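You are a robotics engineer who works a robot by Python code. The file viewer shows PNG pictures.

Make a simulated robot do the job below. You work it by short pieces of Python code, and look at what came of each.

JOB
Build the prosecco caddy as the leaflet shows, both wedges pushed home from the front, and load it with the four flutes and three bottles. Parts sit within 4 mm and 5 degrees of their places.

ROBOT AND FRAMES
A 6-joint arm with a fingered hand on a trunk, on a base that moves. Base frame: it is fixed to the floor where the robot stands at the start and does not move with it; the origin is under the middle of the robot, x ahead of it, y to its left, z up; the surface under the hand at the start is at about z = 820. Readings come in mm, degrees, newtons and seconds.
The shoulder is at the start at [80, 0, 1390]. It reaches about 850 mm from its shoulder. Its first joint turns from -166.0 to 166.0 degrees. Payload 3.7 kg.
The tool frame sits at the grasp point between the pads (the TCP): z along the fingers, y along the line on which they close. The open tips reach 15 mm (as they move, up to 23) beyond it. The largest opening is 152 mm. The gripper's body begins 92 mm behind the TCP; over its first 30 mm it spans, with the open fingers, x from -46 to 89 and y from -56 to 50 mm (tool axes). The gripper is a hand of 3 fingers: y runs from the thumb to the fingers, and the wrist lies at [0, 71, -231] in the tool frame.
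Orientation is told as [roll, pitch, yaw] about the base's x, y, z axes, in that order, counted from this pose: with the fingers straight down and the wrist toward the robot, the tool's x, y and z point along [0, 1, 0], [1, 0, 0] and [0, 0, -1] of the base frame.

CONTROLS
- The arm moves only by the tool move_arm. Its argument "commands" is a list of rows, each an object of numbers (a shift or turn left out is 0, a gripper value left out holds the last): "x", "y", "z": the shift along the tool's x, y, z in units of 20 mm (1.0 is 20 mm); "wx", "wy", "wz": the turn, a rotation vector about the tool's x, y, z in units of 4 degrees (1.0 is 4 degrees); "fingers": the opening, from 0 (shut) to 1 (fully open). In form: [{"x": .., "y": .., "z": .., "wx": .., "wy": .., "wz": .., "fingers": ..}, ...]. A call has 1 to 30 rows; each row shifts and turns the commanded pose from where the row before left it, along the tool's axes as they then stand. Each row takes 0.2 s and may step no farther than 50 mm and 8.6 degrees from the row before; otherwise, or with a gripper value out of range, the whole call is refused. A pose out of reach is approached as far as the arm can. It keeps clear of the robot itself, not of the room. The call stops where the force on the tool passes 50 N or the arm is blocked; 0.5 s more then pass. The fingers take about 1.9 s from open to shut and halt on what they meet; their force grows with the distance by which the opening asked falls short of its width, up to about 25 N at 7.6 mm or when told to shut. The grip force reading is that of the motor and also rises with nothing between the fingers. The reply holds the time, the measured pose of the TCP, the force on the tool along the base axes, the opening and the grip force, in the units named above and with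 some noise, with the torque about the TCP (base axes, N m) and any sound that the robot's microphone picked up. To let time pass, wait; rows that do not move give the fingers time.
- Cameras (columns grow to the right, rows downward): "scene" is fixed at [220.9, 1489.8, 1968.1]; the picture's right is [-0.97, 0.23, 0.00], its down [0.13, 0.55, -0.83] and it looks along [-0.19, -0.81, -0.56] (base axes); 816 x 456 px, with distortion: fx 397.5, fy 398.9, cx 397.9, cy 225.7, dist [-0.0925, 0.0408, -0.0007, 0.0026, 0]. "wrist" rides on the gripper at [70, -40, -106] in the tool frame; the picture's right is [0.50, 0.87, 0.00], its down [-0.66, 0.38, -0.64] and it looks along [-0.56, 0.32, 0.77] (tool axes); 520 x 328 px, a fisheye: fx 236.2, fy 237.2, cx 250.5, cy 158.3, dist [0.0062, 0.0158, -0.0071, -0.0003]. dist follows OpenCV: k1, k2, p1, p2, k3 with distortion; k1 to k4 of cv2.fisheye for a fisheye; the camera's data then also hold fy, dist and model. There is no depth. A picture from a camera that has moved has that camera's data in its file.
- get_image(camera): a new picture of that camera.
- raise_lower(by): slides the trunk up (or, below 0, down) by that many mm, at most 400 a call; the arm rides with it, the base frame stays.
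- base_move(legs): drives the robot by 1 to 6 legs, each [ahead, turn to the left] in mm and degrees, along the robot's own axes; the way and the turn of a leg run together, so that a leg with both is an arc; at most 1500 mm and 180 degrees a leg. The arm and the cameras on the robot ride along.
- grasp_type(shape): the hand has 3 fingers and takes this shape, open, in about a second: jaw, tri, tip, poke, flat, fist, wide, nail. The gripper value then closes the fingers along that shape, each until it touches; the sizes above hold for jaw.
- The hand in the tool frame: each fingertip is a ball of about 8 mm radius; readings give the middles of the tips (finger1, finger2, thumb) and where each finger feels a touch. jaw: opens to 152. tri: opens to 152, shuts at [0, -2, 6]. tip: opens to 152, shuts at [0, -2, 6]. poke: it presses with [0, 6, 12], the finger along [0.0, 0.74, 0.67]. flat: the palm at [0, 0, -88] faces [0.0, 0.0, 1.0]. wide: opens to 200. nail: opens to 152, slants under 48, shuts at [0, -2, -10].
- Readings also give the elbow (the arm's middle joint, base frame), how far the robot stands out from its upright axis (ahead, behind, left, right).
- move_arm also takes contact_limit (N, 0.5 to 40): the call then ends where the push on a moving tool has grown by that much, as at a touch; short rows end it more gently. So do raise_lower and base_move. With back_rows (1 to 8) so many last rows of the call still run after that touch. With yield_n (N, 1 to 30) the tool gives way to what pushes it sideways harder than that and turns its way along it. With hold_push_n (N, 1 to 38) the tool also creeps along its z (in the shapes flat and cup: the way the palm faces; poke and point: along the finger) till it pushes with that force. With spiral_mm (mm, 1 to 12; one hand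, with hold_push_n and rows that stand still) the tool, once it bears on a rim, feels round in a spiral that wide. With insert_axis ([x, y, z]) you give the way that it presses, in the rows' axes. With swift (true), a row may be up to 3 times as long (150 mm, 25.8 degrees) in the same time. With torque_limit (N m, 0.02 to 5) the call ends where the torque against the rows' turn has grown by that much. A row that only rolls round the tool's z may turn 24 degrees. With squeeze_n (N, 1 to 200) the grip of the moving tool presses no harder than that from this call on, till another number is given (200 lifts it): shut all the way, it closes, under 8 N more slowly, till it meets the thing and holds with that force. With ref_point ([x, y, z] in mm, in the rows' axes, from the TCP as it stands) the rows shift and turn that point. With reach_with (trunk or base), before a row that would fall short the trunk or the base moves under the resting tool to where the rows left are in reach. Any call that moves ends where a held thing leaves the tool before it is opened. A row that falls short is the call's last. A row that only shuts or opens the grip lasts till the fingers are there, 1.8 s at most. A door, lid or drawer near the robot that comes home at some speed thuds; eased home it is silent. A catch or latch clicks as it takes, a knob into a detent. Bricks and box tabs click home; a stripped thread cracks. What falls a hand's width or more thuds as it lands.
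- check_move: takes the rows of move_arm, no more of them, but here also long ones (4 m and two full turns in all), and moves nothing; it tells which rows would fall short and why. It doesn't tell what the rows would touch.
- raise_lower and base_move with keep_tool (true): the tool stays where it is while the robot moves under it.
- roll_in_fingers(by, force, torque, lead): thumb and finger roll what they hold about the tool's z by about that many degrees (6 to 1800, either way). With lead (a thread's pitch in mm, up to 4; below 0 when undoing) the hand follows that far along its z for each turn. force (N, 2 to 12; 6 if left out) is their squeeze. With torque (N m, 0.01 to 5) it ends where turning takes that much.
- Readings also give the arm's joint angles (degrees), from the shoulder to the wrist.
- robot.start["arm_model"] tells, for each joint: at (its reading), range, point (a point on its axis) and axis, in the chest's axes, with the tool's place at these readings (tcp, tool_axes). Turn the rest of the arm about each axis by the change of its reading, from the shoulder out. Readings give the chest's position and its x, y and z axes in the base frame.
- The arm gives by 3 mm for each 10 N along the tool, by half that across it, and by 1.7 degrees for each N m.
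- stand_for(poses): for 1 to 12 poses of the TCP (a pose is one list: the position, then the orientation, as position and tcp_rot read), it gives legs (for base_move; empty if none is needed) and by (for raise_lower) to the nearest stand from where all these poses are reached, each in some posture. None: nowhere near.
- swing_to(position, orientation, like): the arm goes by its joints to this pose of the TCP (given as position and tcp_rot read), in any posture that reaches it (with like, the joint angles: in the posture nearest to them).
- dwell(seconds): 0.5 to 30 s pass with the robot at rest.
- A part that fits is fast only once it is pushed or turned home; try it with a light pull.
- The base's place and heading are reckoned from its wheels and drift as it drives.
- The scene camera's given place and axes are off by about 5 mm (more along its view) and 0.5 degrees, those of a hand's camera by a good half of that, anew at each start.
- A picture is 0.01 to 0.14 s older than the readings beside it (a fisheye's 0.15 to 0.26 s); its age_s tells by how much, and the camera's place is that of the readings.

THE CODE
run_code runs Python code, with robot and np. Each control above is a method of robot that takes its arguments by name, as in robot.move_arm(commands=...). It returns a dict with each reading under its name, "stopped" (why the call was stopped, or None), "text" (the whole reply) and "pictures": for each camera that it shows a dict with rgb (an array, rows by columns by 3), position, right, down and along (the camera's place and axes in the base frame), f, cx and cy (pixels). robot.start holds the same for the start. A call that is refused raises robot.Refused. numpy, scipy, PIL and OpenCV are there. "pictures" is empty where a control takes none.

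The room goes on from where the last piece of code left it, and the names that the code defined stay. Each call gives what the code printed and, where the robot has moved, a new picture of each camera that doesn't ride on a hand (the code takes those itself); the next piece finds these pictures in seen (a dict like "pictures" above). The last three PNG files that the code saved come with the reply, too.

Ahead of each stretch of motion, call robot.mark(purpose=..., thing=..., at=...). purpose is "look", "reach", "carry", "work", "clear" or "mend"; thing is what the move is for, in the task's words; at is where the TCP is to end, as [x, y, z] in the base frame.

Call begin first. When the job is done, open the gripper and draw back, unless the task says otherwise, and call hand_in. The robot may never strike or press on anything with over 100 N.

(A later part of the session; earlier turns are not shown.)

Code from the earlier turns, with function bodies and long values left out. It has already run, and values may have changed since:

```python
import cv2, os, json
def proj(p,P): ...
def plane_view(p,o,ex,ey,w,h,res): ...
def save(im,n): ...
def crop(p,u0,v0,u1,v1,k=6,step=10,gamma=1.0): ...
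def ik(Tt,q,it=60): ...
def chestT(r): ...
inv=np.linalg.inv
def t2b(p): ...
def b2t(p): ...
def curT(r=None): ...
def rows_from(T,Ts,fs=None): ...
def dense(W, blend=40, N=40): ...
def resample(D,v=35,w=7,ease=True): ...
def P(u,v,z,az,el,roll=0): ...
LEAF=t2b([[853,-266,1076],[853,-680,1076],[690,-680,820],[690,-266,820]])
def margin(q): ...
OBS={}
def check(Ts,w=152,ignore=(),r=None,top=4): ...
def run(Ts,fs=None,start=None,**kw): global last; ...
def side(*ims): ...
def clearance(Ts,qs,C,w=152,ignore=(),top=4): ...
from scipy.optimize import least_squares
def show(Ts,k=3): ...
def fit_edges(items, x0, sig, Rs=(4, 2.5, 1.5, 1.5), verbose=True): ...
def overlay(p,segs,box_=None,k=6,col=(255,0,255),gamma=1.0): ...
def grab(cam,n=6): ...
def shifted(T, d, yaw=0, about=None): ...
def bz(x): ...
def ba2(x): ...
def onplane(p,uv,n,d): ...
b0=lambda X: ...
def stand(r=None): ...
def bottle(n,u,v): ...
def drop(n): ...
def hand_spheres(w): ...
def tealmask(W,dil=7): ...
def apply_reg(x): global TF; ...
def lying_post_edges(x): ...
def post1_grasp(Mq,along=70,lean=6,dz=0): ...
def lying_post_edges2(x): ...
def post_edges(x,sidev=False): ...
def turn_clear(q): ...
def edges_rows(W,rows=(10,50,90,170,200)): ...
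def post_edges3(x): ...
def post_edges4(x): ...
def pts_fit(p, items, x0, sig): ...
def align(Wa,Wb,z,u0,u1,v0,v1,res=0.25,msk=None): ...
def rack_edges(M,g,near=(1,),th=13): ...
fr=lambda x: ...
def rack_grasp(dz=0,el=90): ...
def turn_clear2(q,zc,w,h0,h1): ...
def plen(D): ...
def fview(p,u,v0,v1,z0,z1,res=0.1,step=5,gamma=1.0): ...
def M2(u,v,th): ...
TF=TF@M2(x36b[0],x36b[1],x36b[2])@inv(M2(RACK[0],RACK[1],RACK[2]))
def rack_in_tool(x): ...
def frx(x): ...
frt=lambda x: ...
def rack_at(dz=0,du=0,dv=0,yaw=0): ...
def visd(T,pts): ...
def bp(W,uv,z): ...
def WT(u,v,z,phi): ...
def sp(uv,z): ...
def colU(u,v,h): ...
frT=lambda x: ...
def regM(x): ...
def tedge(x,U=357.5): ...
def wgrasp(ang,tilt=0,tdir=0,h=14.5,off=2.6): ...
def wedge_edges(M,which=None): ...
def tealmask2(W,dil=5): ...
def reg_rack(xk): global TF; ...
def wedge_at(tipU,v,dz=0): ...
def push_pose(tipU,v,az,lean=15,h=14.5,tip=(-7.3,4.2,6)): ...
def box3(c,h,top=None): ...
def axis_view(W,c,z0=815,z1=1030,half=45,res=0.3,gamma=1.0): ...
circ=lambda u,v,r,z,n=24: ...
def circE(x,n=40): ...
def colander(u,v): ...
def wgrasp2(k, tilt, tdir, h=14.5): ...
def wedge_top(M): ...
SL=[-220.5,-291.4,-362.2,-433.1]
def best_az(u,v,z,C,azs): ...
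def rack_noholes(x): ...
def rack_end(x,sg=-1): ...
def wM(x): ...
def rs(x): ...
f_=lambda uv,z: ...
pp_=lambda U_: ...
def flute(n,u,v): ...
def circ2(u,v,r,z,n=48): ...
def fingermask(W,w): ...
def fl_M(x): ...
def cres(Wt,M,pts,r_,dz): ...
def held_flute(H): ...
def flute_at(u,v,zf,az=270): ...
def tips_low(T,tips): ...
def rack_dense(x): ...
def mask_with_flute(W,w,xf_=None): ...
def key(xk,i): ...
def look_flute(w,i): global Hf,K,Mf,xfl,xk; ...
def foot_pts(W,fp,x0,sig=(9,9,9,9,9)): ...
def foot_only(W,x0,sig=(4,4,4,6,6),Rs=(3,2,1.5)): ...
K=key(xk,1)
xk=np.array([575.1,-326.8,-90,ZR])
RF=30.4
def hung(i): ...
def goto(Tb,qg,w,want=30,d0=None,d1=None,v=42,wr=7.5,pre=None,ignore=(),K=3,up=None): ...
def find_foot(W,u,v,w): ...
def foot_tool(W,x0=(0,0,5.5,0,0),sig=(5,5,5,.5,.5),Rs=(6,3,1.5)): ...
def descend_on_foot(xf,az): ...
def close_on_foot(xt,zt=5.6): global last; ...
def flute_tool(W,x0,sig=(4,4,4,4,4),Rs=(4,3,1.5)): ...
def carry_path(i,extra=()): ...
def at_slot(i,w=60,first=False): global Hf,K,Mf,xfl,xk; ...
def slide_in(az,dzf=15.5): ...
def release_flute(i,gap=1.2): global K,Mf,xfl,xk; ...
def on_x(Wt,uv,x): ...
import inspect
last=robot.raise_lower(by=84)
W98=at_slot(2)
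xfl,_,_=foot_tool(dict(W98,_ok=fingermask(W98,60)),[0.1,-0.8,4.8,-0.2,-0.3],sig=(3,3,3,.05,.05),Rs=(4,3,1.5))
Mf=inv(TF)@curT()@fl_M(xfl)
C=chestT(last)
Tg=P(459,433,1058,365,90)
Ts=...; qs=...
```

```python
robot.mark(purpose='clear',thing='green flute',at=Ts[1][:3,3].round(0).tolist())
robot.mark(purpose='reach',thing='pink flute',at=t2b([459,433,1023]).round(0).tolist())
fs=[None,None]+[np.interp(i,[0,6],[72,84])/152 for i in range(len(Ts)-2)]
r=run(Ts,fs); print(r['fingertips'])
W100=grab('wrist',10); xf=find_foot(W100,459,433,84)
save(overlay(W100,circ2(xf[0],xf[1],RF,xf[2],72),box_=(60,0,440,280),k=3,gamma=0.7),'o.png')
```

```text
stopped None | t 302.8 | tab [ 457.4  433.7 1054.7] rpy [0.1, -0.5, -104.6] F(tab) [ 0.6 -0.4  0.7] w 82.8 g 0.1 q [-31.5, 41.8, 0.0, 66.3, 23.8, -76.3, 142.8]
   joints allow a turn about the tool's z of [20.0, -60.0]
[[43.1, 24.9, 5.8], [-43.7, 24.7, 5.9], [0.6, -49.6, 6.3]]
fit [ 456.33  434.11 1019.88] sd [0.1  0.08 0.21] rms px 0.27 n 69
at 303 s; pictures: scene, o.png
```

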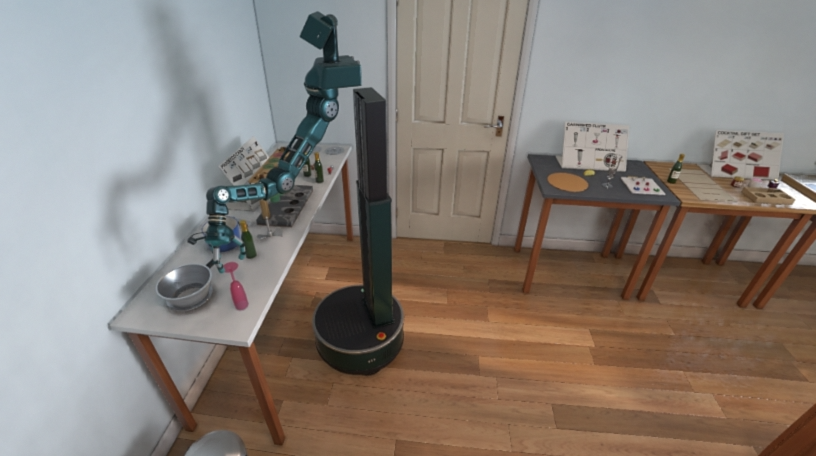

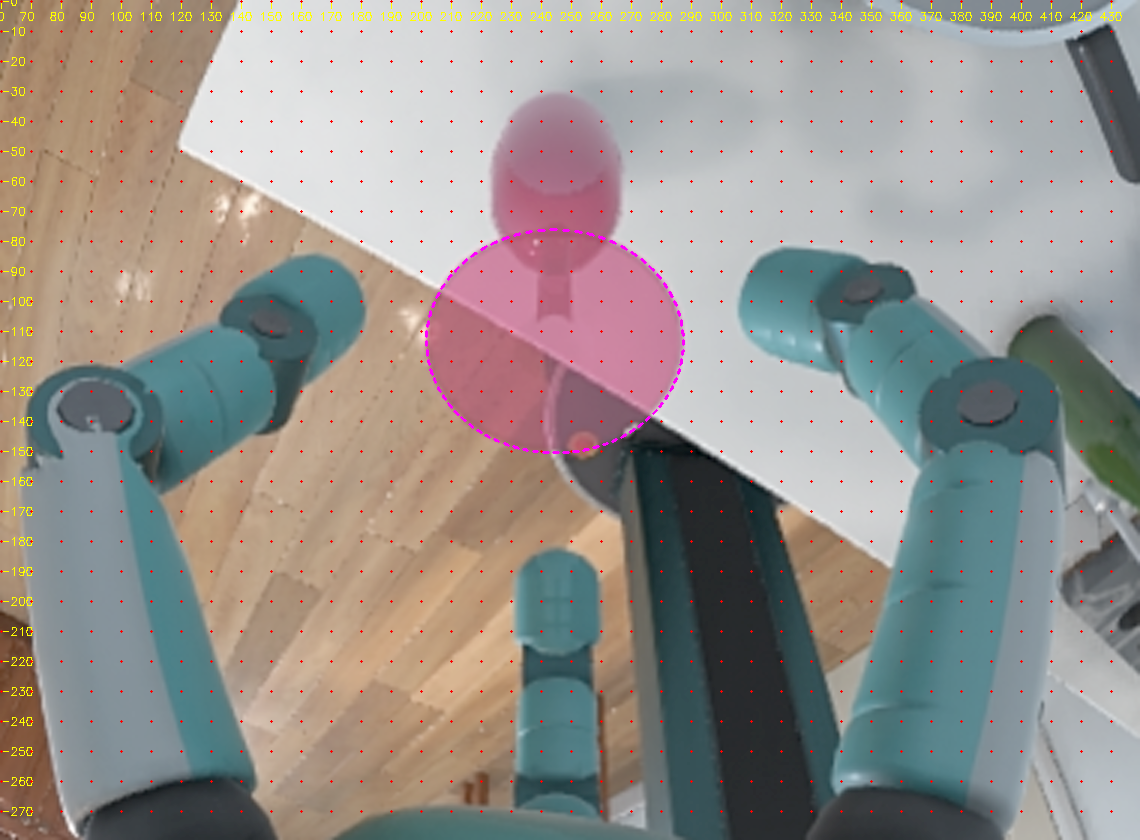

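```python
W101=descend_on_foot(xf,365)
x2,Wt,f=flute_tool(W101,[1,-0.5,6,0,0]); xt,_,_=foot_tool(W101)
save(overlay(Wt,f(x2),box_=(150,20,350,220),k=4,gamma=0.7),'o.png')
```

```text
stopped None | t 304.1 | tab [ 456.9  432.8 1023.7] rpy [0.0, 0.1, -105.1] F(tab) [ 0.4 -1.7 -0.3] w 74.4 g 0.0 q [-31.5, 40.2, 0.0, 62.3, 24.7, -70.6, 140.8]
   joints allow a turn about the tool's z of [20.0, -50.0]
[[38.6, 23.2, 5.7], [-38.8, 23.1, 6.3], [-0.6, -46.8, 6.8]]
fit [0.45 1.1  3.93 0.47 0.11] sd [0.09 0.07 0.15 0.07 0.07] rms px 0.39 n 88
fit [ 0.24  1.19  4.31 -0.22 -0.27] sd [0.11 0.08 0.2  0.23 0.25] rms px 0.31 n 84
at 304 s; pictures: scene, o.png
```

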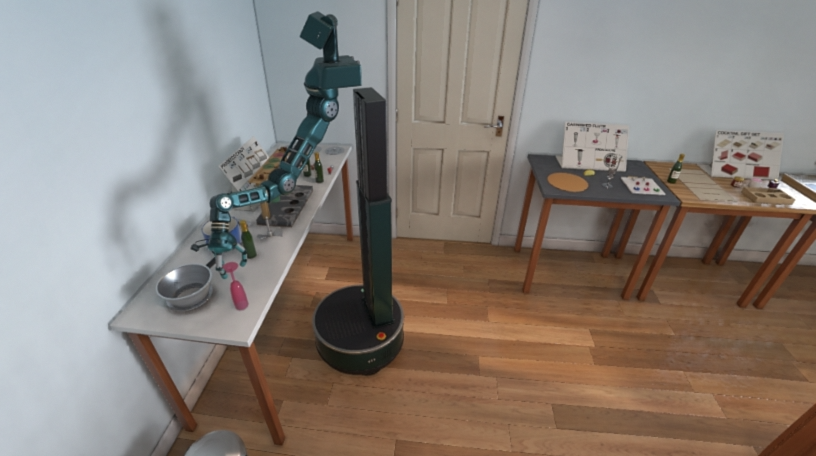

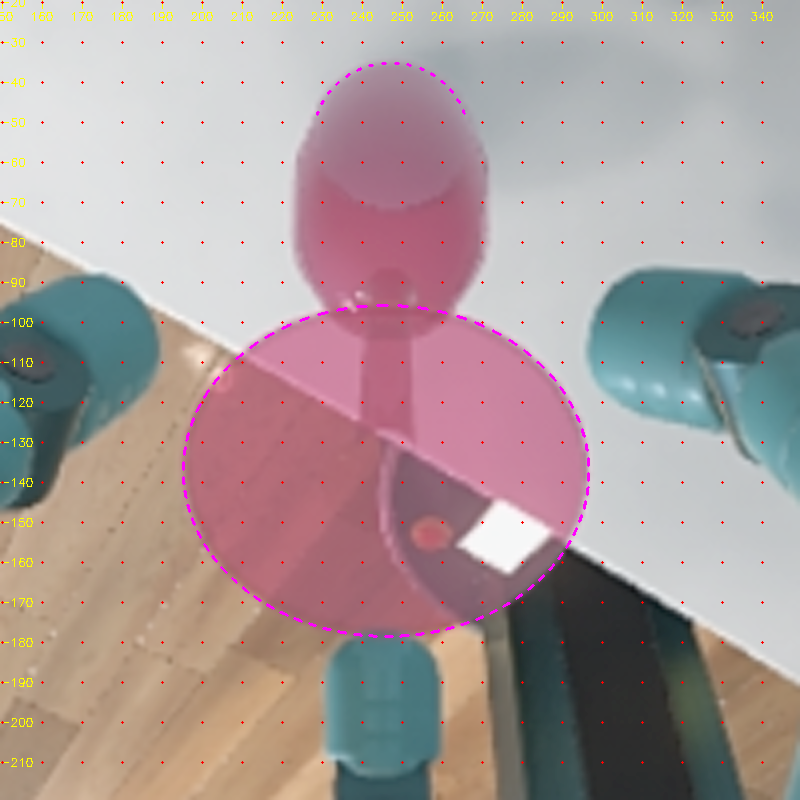

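```python
W102=close_on_foot([0,1.5,4.1],4.1); xfl,Wt,f=flute_tool(W102,[0.5,-0.7,4,0,0])
```

```text
stopped None | t 306.0 | tab [ 456.8  430.8 1022.6] rpy [0.0, 0.1, -105.1] F(tab) [-0.5  0.4 -1.2] w 58.4 g 5.1 q [-31.4, 39.8, 0.0, 63.0, 24.7, -70.8, 140.8]
   mean force [-0.23, -0.1, -0.3]
   touch [[27.3, 14.9, 6.4], [-27.0, 15.6, 6.1], [-0.2, -30.9, 6.4]]
   joints allow a turn about the tool's z of [20.0, -50.0]
[[31.6, 17.4, 6.4], [-32.2, 18.6, 5.8], [0.4, -37.9, 6.4]]
fit [ 1.32 -1.27  3.36  0.26 -0.12] sd [0.1  0.08 0.17 0.07 0.06] rms px 0.43 n 76
at 306 s; pictures: scene
```

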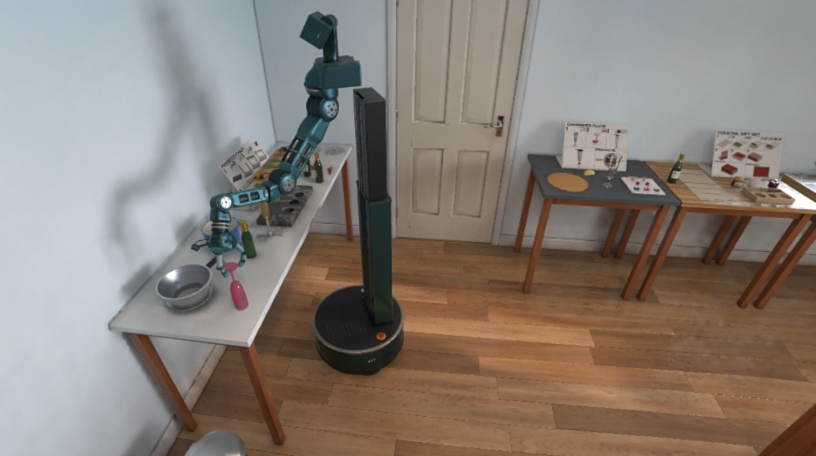

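```python
Hf=fl_M(xfl); HELD=held_flute(Hf); drop('fluteP2'); C=chestT(last)
print(OBS['wedgeL'][1:3],OBS['postLten'][1:3])
for az in (264,270,276,283):
    T=P(575,SL[0],1097,az,90); q,e=ik(inv(C)@T,np.array([50,25,0,110,26,-100,150.]))
    T2=P(484,SL[0],1102,az,90); q2,e2=ik(inv(C)@T2,q)
    print(az,q.round(0),q2.round(0),clearance([T],[q],C,70,ignore=('rack',),top=4))
```

```text
(array([ 558. , -161.4, 1091. ]), array([ 8.5,  6. , 10.6])) (array([ 575.1, -161.4, 1092. ]), array([ 8.8,  8.8, 12. ]))
264 [ 50.  20.   0. 118.  12. -99. 167.] [  58.   10.    0.  135.   18. -107.  164.] [('wedgeL', (1, 'finger', 0)), ('postLten', (4, 'finger', 0)), ('hung1foot', (6, 'finger', 0)), ('postL', (15, 'finger', 0))]
270 [  51.   20.    0.  117.   16. -100.  163.] [  60.   10.    0.  134.   22. -109.  160.] [('hung1foot', (2, 'finger', 0)), ('wedgeL', (4, 'finger', 0)), ('postLten', (9, 'finger', 0)), ('hung1', (16, 'flute', 0))]
276 [  52.   21.    0.  116.   21. -101.  158.] [  61.   11.    0.  134.   27. -110.  156.] [('hung1foot', (0, 'finger', 0)), ('wedgeL', (6, 'finger', 0)), ('postLten', (14, 'finger', 0)), ('hung1', (16, 'flute', 0))]
283 [  54.   21.    0.  115.   26. -102.  152.] [  62.   12.    0.  132.   32. -112.  151.] [('hung1foot', (-2, 'finger', 0)), ('wedgeL', (11, 'finger', 0)), ('hung1', (16, 'flute', 0)), ('postL', (19, 'flute', 0))]
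at 306 s; pictures: none, as the robot has not moved
```

```python
Ta=curT(); Mf=inv(TF)@Ta@Hf
Wp=[Ta,shifted(Ta,[0,0,30]),flute_at(456,330,1078,356),flute_at(464,60,1090,324),flute_at(470,-120,1096,290),flute_at(484,SL[0],1098.5,280),flute_at(512,SL[0],1098,279)]
Ts=[shifted(Ta,[0,0,3])]+resample(dense([shifted(Ta,[0,0,3])]+Wp[1:],blend=[22,100,100,100,26]),v=31,w=6); qs=check(Ts,60,top=6); show(Ts,2); print(qs[::4].round(0))
cm=robot.check_move(commands=rows_from(Ta,Ts)[:30])['text']; print(cm.split('\n')[0])
```

```text
rows 26 ikerr 0.0 margin 3.0 maxdq 10.0 qend [  58.   14.    0.  128.   26. -109.  155.] [('table', (4, 'flute', 0)), ('rack', (6, 'thumb', 24)), ('wedgeL', (20, 'thumbmid', 22)), ('paddleshaft', (24, 'flute', 18)), ('postLten', (33, 'thumbmid', 22)), ('bottleL', (34, 'flute', 12))]
[[457, 431, 1026], [457, 419, 1055], [455, 361, 1072], [456, 301, 1081], [457, 240, 1085], [459, 180, 1088], [461, 119, 1091], [462, 59, 1093], [464, -2, 1095], [467, -62, 1097], [470, -123, 1099], [477, -183, 1101], [501, -219, 1102]]
[[ -31.   40.    0.   63.   25.  -71.  141.]
 [ -27.   31.    0.   91.   22.  -88.  150.]
 [ -18.   18.    0.  117.   20.  -99.  158.]
 [  -2.    8.    0.  134.   21. -106.  159.]
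 [  21.    3.    0.  143.   24. -111.  158.]
 [  46.    4.    0.  142.   27. -112.  157.]
 [  59.   13.    0.  130.   27. -109.  154.]]
every row is in reach
at 306 s; pictures: scene
```

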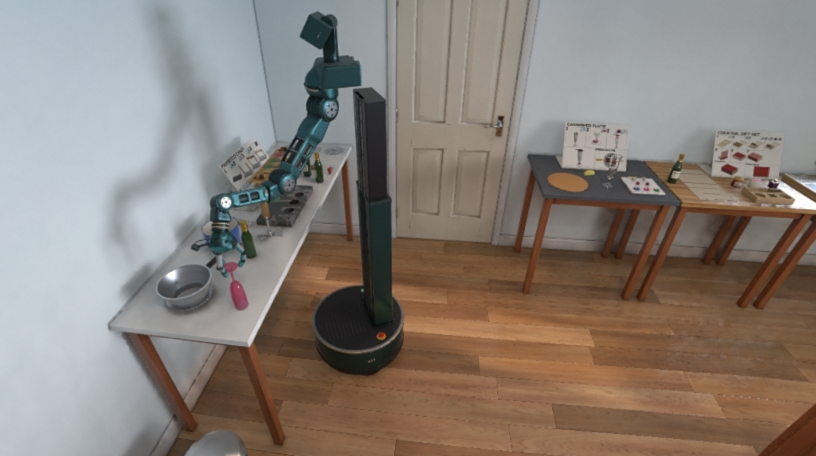

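```python
robot.mark(purpose='carry',thing='pink flute to the first keyhole',at=t2b([575.1,SL[0],1096]).round(0).tolist())
r=run(Ts); print(r['fingertips'])
W103=at_slot(0,first=True)
x3,_,_=foot_tool(dict(W103,_ok=fingermask(W103,60)),[1,-1,4.6,0,0],sig=(3,3,3,.05,.05),Rs=(4,3,1.5))
save(overlay(W103,rack_dense(xk),box_=(60,0,440,280),k=3,gamma=0.7),'o.png')
```

```text
stopped None | t 311.7 | tab [ 511.9 -219.1 1100.7] rpy [0.0, -0.5, 169.4] F(tab) [-0.8  0.1 -1.9] w 58.3 g 5.1 q [58.0, 14.2, 0.0, 127.9, 26.3, -108.4, 154.6]
   touch [[27.5, 14.9, 6.0], [-26.2, 14.0, 6.0], [0.0, -31.1, 6.2]]
   joints allow a turn about the tool's z of [20.0, -20.0]
[[31.9, 19.1, 5.7], [-31.4, 18.6, 6.3], [0.4, -37.9, 6.4]]
fit [ 0.79 -1.51  5.2  -1.29 -0.84] sd [0.17 0.13 0.29 0.22 0.35] rms px 0.51 n 65
fit [ 573.47 -324.27  -90.18 1081.29] sd [0.16 0.18 0.08 0.17] rms px 0.51 n 54
key [ 573.8 -218.  1081.3] foot [ 513.5 -219.6 1095.5] stem at rack [ 512.8 -219.5 1076.3] [np.float64(1086.2), np.float64(1085.6), np.float64(1085.0)]
fit [ 1.29 -1.59  4.34  0.01 -0.01] sd [0.11 0.08 0.16 0.05 0.05] rms px 0.35 n 64
at 312 s; pictures: scene, o.png
```

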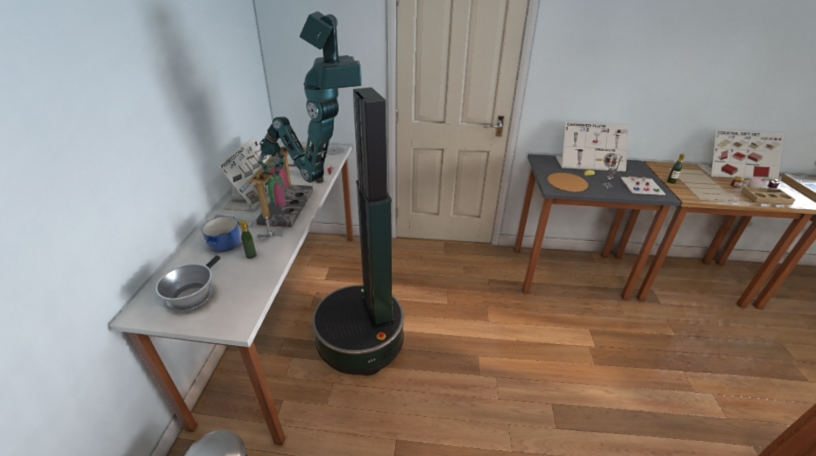

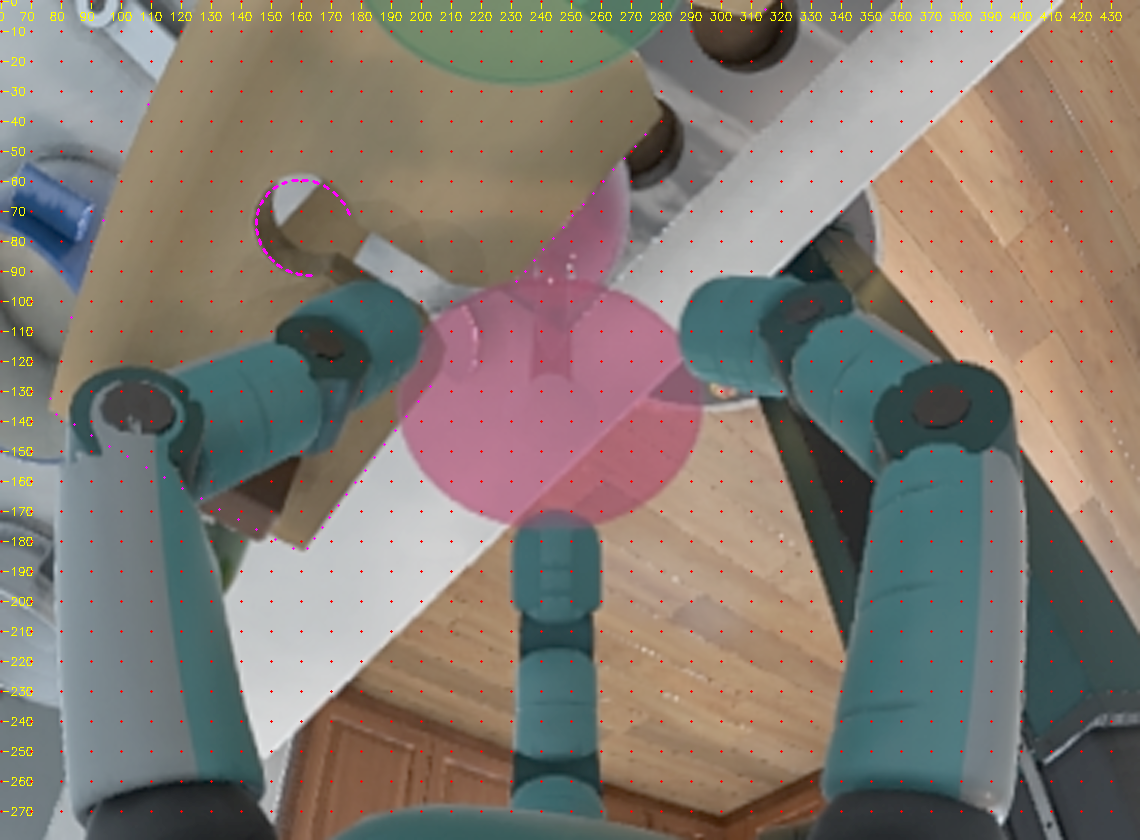

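```python
xfl=np.array([1.2,-1.55,4.5,-0.2,-0.1]); Hf=fl_M(xfl); HELD=held_flute(Hf); K[1]=-218.6; K[0]=574.3
slide_in(279,dzf=16.6)
W104=at_slot(0)
xfl,_,_=foot_tool(dict(W104,_ok=fingermask(W104,60)),[1.2,-1.5,4.6,-0.2,-0.1],sig=(3,3,3,.05,.05),Rs=(4,3,1.5)); Mf=inv(TF)@curT()@fl_M(xfl); print(Mf[:3,3].round(1))
save(overlay(W104,rack_dense(xk),box_=(60,0,440,280),k=3,gamma=0.7),'o.png')
```

```text
rows 13 ikerr 0.0 margin 7.0 maxdq 1.0 qend [  53.   21.    0.  117.   23. -103.  156.] [('hung1foot', (7, 'finger', 12)), ('wedgeL', (9, 'finger', 12)), ('postLten', (16, 'finger', 12)), ('postL', (17, 'flute', 12))]
stopped None | t 314.8 | tab [ 570.7 -217.4 1101.9] rpy [0.1, 0.5, 169.4] F(tab) [ 0.  -0.1 -0.5] w 57.7 g 4.8 q [52.8, 20.5, 0.0, 117.3, 23.1, -102.3, 155.9]
   touch [[27.5, 14.6, 6.0], [-26.2, 14.8, 6.8], [0.4, -31.8, 6.5]]
   joints allow a turn about the tool's z of [20.0, -30.0]
[[31.9, 19.1, 5.7], [-32.0, 17.8, 6.7], [-0.9, -37.4, 5.9]]
fit [ 1.43 -1.58  4.21  0.96 -0.67] sd [0.16 0.1  0.25 0.33 0.31] rms px 0.28 n 64
fit [ 574.54 -324.34  -90.59 1081.66] sd [0.16 0.18 0.12 0.27] rms px 0.72 n 42
key [ 575.6 -218.  1081.7] foot [ 572.5 -218.5 1097.7] stem at rack [ 573.  -218.2 1076.7] [np.float64(1087.1), np.float64(1086.0), np.float64(1087.3)]
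fit [ 1.35 -1.73  4.11 -0.16 -0.12] sd [0.11 0.07 0.18 0.07 0.06] rms px 0.42 n 65
[ 572.6 -218.4 1097.8]
at 315 s; pictures: scene, o.png
```

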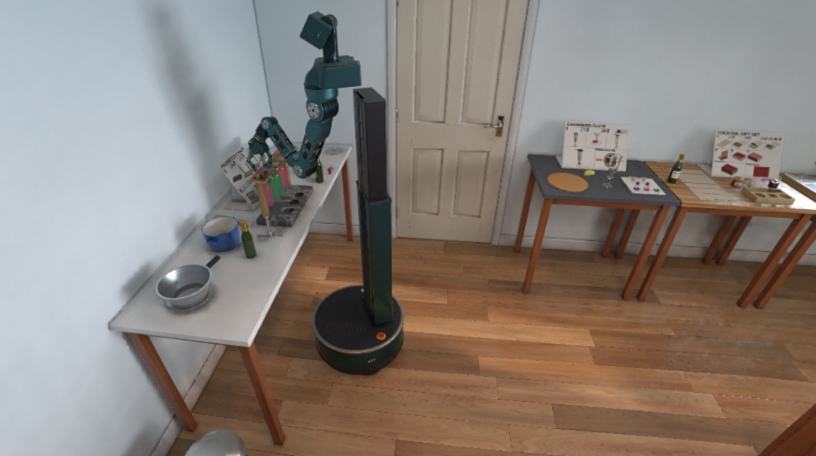

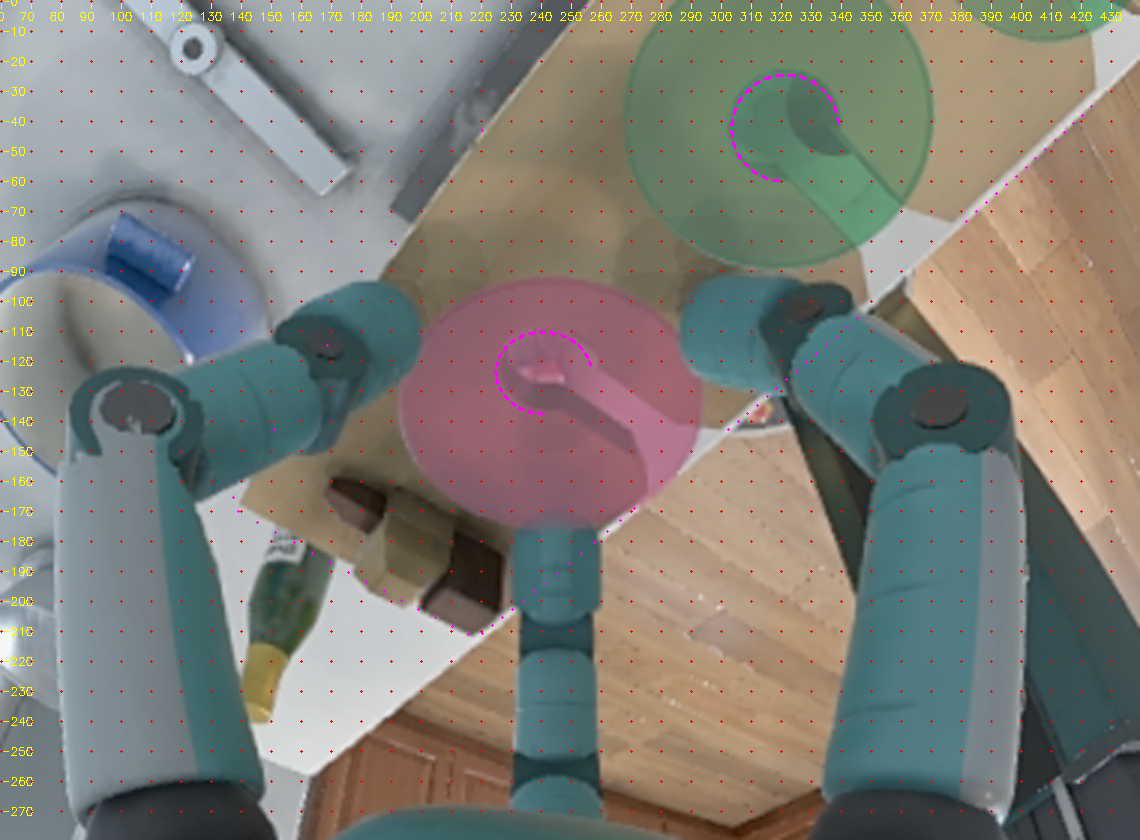

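```python
K=np.array([575.0,-218.3,1081.0])
W105=release_flute(0,gap=2.0)
```

```text
move [2.4 0.1] -3.0
stopped None | t 317.1 | tab [ 573.1 -218.6 1098.7] rpy [0.1, 0.6, 169.4] F(tab) [ 1.  -0.6  0.1] w 69.2 g 0.0 q [52.8, 20.4, 0.0, 116.6, 23.0, -101.4, 155.6]
   mean force [-0.04, -0.08, -0.28]
   joints allow a turn about the tool's z of [20.0, -40.0]
[[37.4, 21.1, 5.8], [-36.7, 20.5, 5.1], [0.1, -43.2, 5.8]]
fit [ 1.38 -1.53 17.33  0.07 -0.7 ] sd [0.13 0.08 0.26 0.31 0.33] rms px 0.35 n 82
fit [ 573.01 -325.73  -90.02 1081.64] sd [0.1  0.11 0.07 0.15] rms px 0.56 n 60
key [ 573.1 -219.4 1081.6] foot [ 575.  -219.7 1081.4] on the rack [ 575.7 -220.7 1083.3] offset [ 2.6 -1.3]
at 317 s; pictures: scene, o.png
```

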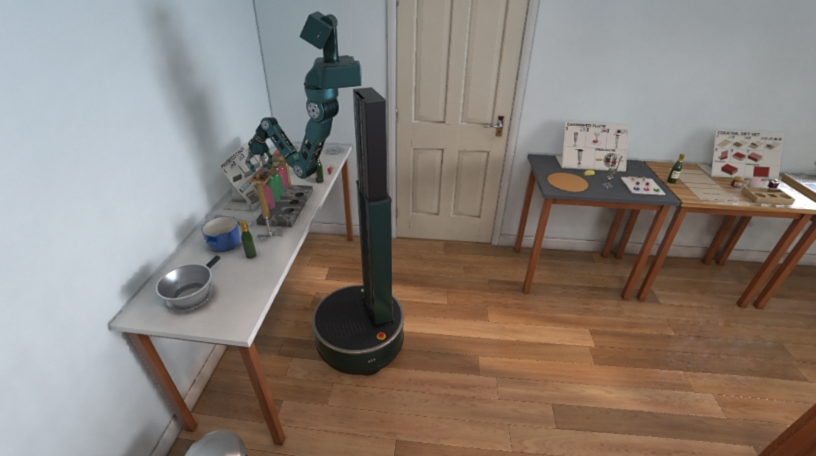

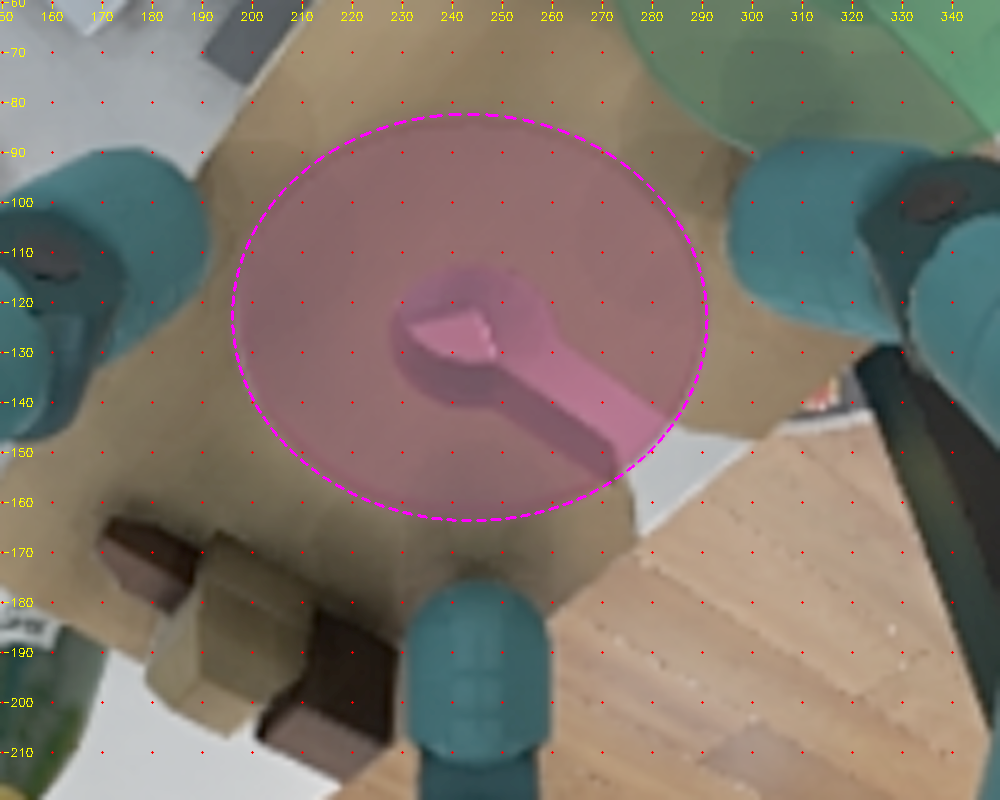

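```python
Wc=dict(W105); Wc['_ok']=np.ones((328,520),bool)
for zr in (1080.5,):
    xh=fit_edges([(Wc,lambda x:[(np.array([x[0]+x[2]*np.cos(t-.03),x[1]+x[2]*np.sin(t-.03),zr]),np.array([x[0]+x[2]*np.cos(t+.03),x[1]+x[2]*np.sin(t+.03),zr]),1) for t in np.radians(np.linspace(-135,135,50))])],[574,-219,10.5],[3,3,1],Rs=(4,2,1.5))
    xo=fit_edges([(Wc,lambda x:circ2(x[0],x[1],x[2],zr+1.7,72))],[575,-220,30.4],[3,3,1],Rs=(4,2,1.5))
    print(xh.round(1),xo.round(1),(xo-xh)[:2].round(1))
save(overlay(Wc,circ2(xh[0],xh[1],xh[2],1080.5,30)+circ2(xo[0],xo[1],xo[2],1082.2,72),box_=(185,72,305,172),k=9,gamma=0.7),'o.png')
```

```text
fit [ 571.04 -224.24   10.08] sd [0.63 0.82 0.55] rms px 0.18 n 13
fit [ 573.53 -219.28   30.65] sd [0.06 0.07 0.05] rms px 0.37 n 66
[ 571.  -224.2   10.1] [ 573.5 -219.3   30.6] [2.5 5. ]
at 317 s; pictures: o.png
```

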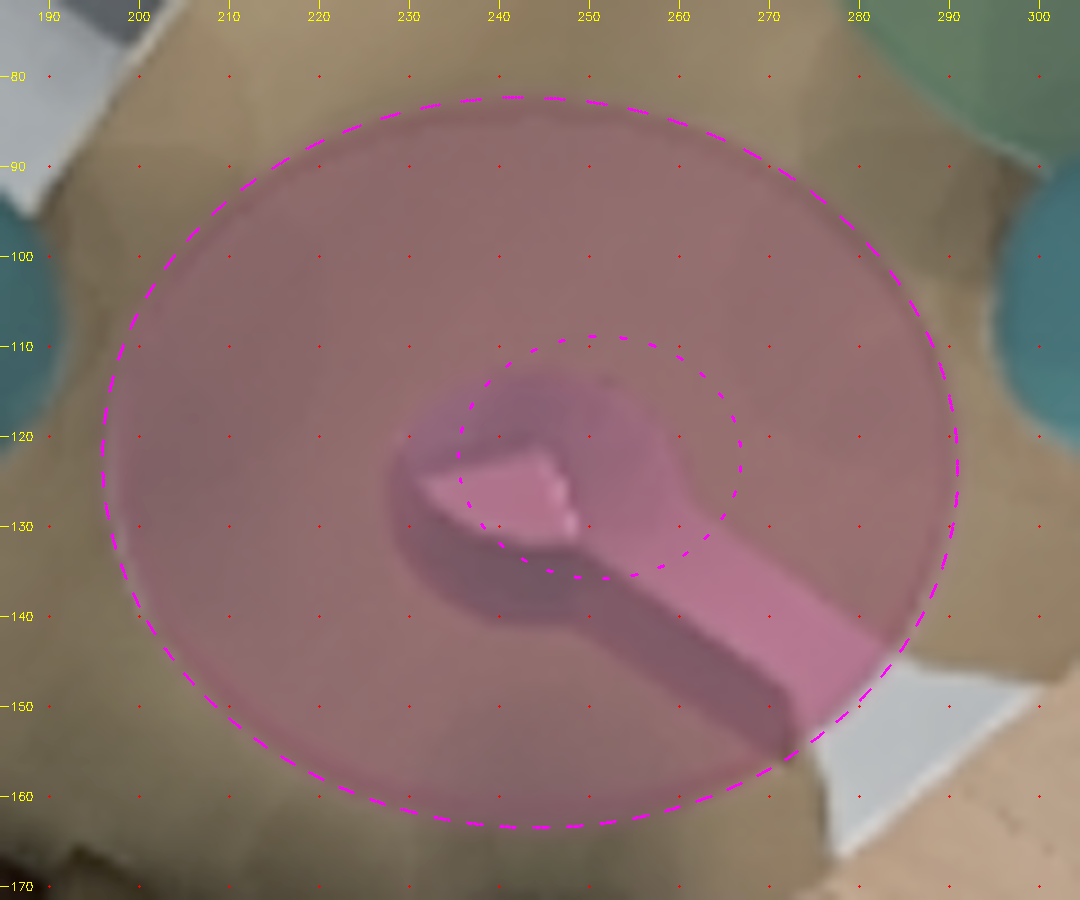

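```python
pts=[(227.3,126),(230,119.3),(237,114),(245,112.5),(253,114.5),(259,121),(230,134.5),(237,139.8),(245,141.2)]
Q=np.array([bp(W105,p,1080.5)[:2] for p in pts])
o=least_squares(lambda x:np.hypot(*(Q-x[:2]).T)-x[2],[574,-219,10]); print(o.x.round(1),(xo[:2]-o.x[:2]).round(1))
hung(0); HELD=[]
print(OBS['bottleL'],OBS['bottleR1'],OBS['bottleR2']); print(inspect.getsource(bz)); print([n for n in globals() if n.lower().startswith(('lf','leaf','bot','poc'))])
```

```text
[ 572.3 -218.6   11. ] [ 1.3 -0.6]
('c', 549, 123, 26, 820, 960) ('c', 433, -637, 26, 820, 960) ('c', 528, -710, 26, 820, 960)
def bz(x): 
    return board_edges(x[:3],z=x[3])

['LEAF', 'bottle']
at 317 s; pictures: none, as the robot has not moved
```

```python
print(type(LEAF), getattr(LEAF,'shape',None))
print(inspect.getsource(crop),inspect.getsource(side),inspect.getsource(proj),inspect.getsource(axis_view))
# which stored pictures see the leaflet / bottles large?
def vis(Wn,p):
    d=t2b(p)-np.array(Wn['position']); dist_=np.linalg.norm(d)
    if d@np.array(Wn['along'])/dist_<0.45: return None
    uv=proj(Wn,np.array([p],float))[0]
    return (round(dist_),uv.round(0).astype(int).tolist()) if 5<uv[0]<515 and 5<uv[1]<270 else None
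for nm,p in (('leaf',[760,-520,900]),('L',[549,123,880]),('R1',[430,-638,880]),('R2',[528,-710,880])):
    L_=[(n,vis(globals()['W%d'%n],p)) for n in range(106) if 'W%d'%n in globals() and isinstance(globals()['W%d'%n],dict)]
    L_=[x for x in L_ if x[1]]; print(nm,sorted(L_,key=lambda x:x[1][0])[:14])
```

```text
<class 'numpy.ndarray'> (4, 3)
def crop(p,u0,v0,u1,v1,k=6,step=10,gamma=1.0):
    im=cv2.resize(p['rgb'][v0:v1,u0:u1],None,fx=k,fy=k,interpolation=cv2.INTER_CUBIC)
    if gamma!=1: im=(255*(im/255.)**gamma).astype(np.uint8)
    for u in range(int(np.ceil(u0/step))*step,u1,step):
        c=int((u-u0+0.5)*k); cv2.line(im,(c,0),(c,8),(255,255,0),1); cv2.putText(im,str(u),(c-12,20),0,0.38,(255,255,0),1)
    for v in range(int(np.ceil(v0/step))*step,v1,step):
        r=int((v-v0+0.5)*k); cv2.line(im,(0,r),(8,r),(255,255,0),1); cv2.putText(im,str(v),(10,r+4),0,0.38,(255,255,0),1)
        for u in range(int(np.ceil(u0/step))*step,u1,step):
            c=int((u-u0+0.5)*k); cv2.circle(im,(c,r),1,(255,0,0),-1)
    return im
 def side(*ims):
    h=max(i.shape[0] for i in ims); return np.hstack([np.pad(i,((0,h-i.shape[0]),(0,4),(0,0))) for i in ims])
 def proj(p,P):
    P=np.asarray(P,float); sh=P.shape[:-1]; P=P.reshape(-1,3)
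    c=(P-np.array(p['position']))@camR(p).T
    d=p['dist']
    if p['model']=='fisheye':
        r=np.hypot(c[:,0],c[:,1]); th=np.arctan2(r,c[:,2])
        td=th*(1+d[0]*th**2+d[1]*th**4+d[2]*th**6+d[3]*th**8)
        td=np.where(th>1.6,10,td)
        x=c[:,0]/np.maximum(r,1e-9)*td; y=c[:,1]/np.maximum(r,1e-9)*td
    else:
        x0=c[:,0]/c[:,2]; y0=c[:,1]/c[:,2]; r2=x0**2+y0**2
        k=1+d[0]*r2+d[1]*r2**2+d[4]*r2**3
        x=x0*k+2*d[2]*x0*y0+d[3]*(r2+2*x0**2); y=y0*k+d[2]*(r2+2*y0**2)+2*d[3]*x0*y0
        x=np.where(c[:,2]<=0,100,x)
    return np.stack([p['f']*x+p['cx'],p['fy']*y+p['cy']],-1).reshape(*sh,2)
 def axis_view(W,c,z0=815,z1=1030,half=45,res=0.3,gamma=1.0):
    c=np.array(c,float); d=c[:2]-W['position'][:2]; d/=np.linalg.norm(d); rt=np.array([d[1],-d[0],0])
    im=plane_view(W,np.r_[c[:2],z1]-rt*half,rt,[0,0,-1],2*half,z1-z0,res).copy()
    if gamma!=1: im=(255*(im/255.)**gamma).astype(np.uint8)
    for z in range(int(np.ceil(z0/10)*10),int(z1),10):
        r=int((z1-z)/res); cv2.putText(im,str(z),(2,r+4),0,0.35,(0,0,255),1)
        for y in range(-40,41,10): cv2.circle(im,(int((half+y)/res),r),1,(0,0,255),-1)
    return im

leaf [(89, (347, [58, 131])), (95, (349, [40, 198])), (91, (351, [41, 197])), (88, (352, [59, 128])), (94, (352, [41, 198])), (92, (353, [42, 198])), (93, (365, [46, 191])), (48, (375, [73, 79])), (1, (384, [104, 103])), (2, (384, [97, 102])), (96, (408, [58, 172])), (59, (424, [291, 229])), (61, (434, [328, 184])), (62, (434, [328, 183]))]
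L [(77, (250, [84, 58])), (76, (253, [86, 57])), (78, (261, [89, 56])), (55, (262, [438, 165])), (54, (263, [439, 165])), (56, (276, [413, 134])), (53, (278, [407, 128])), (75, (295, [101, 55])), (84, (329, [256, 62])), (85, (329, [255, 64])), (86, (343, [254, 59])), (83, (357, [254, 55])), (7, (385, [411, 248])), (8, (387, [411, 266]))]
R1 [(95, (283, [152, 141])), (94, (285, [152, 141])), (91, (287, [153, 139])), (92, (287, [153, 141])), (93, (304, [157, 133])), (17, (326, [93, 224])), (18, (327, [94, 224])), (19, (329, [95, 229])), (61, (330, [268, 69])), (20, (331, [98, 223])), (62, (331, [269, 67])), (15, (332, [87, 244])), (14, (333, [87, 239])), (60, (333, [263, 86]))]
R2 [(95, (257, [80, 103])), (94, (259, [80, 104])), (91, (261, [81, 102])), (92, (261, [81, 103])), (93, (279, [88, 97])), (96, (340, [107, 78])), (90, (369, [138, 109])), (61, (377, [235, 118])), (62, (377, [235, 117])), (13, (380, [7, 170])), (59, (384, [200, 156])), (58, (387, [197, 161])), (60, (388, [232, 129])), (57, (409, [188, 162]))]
at 317 s; pictures: none, as the robot has not moved
```

```python
def vis(Wn,p):
    pb=t2b(p); d=pb-np.array(Wn['position']); dist_=np.linalg.norm(d)
    if d@np.array(Wn['along'])/dist_<0.4: return None
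    uv=proj(Wn,np.array([pb],float))[0]
    return (round(dist_),uv.round(0).astype(int).tolist()) if 5<uv[0]<515 and 5<uv[1]<270 else None
for nm,p in (('leaf',[760,-520,900]),('L',[549,123,880]),('R1',[430,-638,880]),('R2',[528,-710,880])):
    L_=[(n,vis(globals()['W%d'%n],p)) for n in range(106) if 'W%d'%n in globals() and isinstance(globals()['W%d'%n],dict)]
    L_=[x for x in L_ if x[1]]; print(nm,sorted(L_,key=lambda x:x[1][0])[:22])
print(b2t(LEAF).round(0), LEAF.round(0))
```

```text
leaf [(20, (241, [6, 81])), (13, (280, [8, 132])), (95, (349, [60, 91])), (91, (351, [62, 89])), (94, (352, [60, 92])), (92, (353, [62, 91])), (93, (365, [70, 85])), (12, (373, [95, 240])), (21, (379, [382, 138])), (1, (384, [295, 140])), (2, (384, [287, 137])), (96, (408, [92, 66])), (59, (424, [183, 168])), (61, (434, [218, 130])), (62, (434, [219, 129])), (58, (435, [181, 172])), (35, (448, [277, 260])), (90, (449, [121, 103])), (57, (452, [172, 173])), (60, (461, [217, 141])), (0, (484, [312, 227])), (63, (484, [214, 116]))]
L [(56, (276, [283, 261])), (53, (278, [285, 258])), (84, (329, [403, 76])), (85, (329, [402, 77])), (86, (343, [395, 72])), (83, (357, [389, 67])), (9, (370, [510, 233])), (10, (370, [509, 231])), (7, (385, [482, 172])), (8, (387, [487, 197])), (4, (394, [481, 169])), (3, (399, [410, 148])), (11, (417, [461, 160])), (52, (427, [376, 44])), (101, (435, [434, 145])), (102, (435, [433, 143])), (100, (458, [422, 134])), (72, (483, [169, 184])), (71, (485, [161, 180])), (74, (488, [187, 183])), (73, (489, [171, 173])), (70, (513, [158, 165]))]
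R1 [(95, (283, [342, 62])), (94, (285, [340, 63])), (91, (287, [341, 61])), (92, (287, [339, 63])), (93, (304, [335, 57])), (17, (326, [306, 159])), (18, (327, [306, 158])), (19, (329, [304, 161])), (20, (331, [305, 159])), (15, (332, [295, 172])), (14, (333, [294, 171])), (24, (337, [76, 268])), (25, (337, [76, 268])), (16, (338, [295, 171])), (13, (355, [279, 187])), (23, (358, [98, 226])), (46, (358, [26, 129])), (96, (360, [323, 44])), (41, (365, [10, 183])), (42, (366, [17, 205])), (26, (375, [109, 207])), (27, (375, [110, 207]))]
R2 [(45, (218, [23, 124])), (24, (230, [129, 267])), (25, (230, [128, 267])), (39, (233, [9, 188])), (40, (233, [10, 187])), (38, (242, [24, 177])), (42, (250, [36, 182])), (41, (255, [39, 150])), (23, (260, [153, 210])), (46, (261, [71, 83])), (26, (283, [164, 186])), (27, (283, [164, 186])), (37, (298, [78, 116])), (22, (348, [145, 191])), (17, (352, [245, 102])), (18, (352, [245, 101])), (19, (354, [244, 104])), (15, (357, [236, 115])), (20, (357, [244, 103])), (14, (359, [236, 114])), (16, (362, [237, 115])), (36, (365, [75, 187]))]
[[ 860. -264. 1076.]
 [ 863. -678. 1076.]
 [ 700. -680.  820.]
 [ 697. -266.  820.]] [[ 716. -534. 1076.]
 [ 579. -925. 1076.]
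 [ 425. -871.  820.]
 [ 562. -480.  820.]]
at 317 s; pictures: none, as the robot has not moved
```

```python
ex=LEAF[1]-LEAF[0]; wl=np.linalg.norm(ex); ex/=wl; ey=LEAF[3]-LEAF[0]; hl_=np.linalg.norm(ey); ey/=hl_
ims=[plane_view(globals()['W%d'%n],LEAF[0]+ey*130+ex*120,ex,ey,wl-110,hl_-120,0.45) for n in (1,21,92,59)]
save(np.vstack([side(*ims[:2]),side(*ims[2:])]),'leaf.png')
def views(c,ns,res=0.42):
    out=[]
    for n in ns:
        Wn=globals()['W%d'%n]; im=axis_view(Wn,t2b([c[0],c[1],820]),z0=800,z1=1030,res=res,gamma=0.8); d=b2t(Wn['position'])-[c[0],c[1],880]
        cv2.putText(im,'W%d az%d el%d'%(n,np.degrees(np.arctan2(d[1],d[0]))%360,np.degrees(np.arctan2(d[2],np.hypot(*d[:2])))),(30,14),0,0.45,(255,0,0),1); out.append(im)
    return side(*out)
save(views((549,123),(3,11,7,52,84,72,105)),'bl.png')
save(np.vstack([views((429,-638),(92,17,13,23,46,61,96)),views((528,-710),(45,23,26,46,17,22,61))]),'br.png')
```

```text
at 317 s; pictures: leaf.png, bl.png, br.png
```

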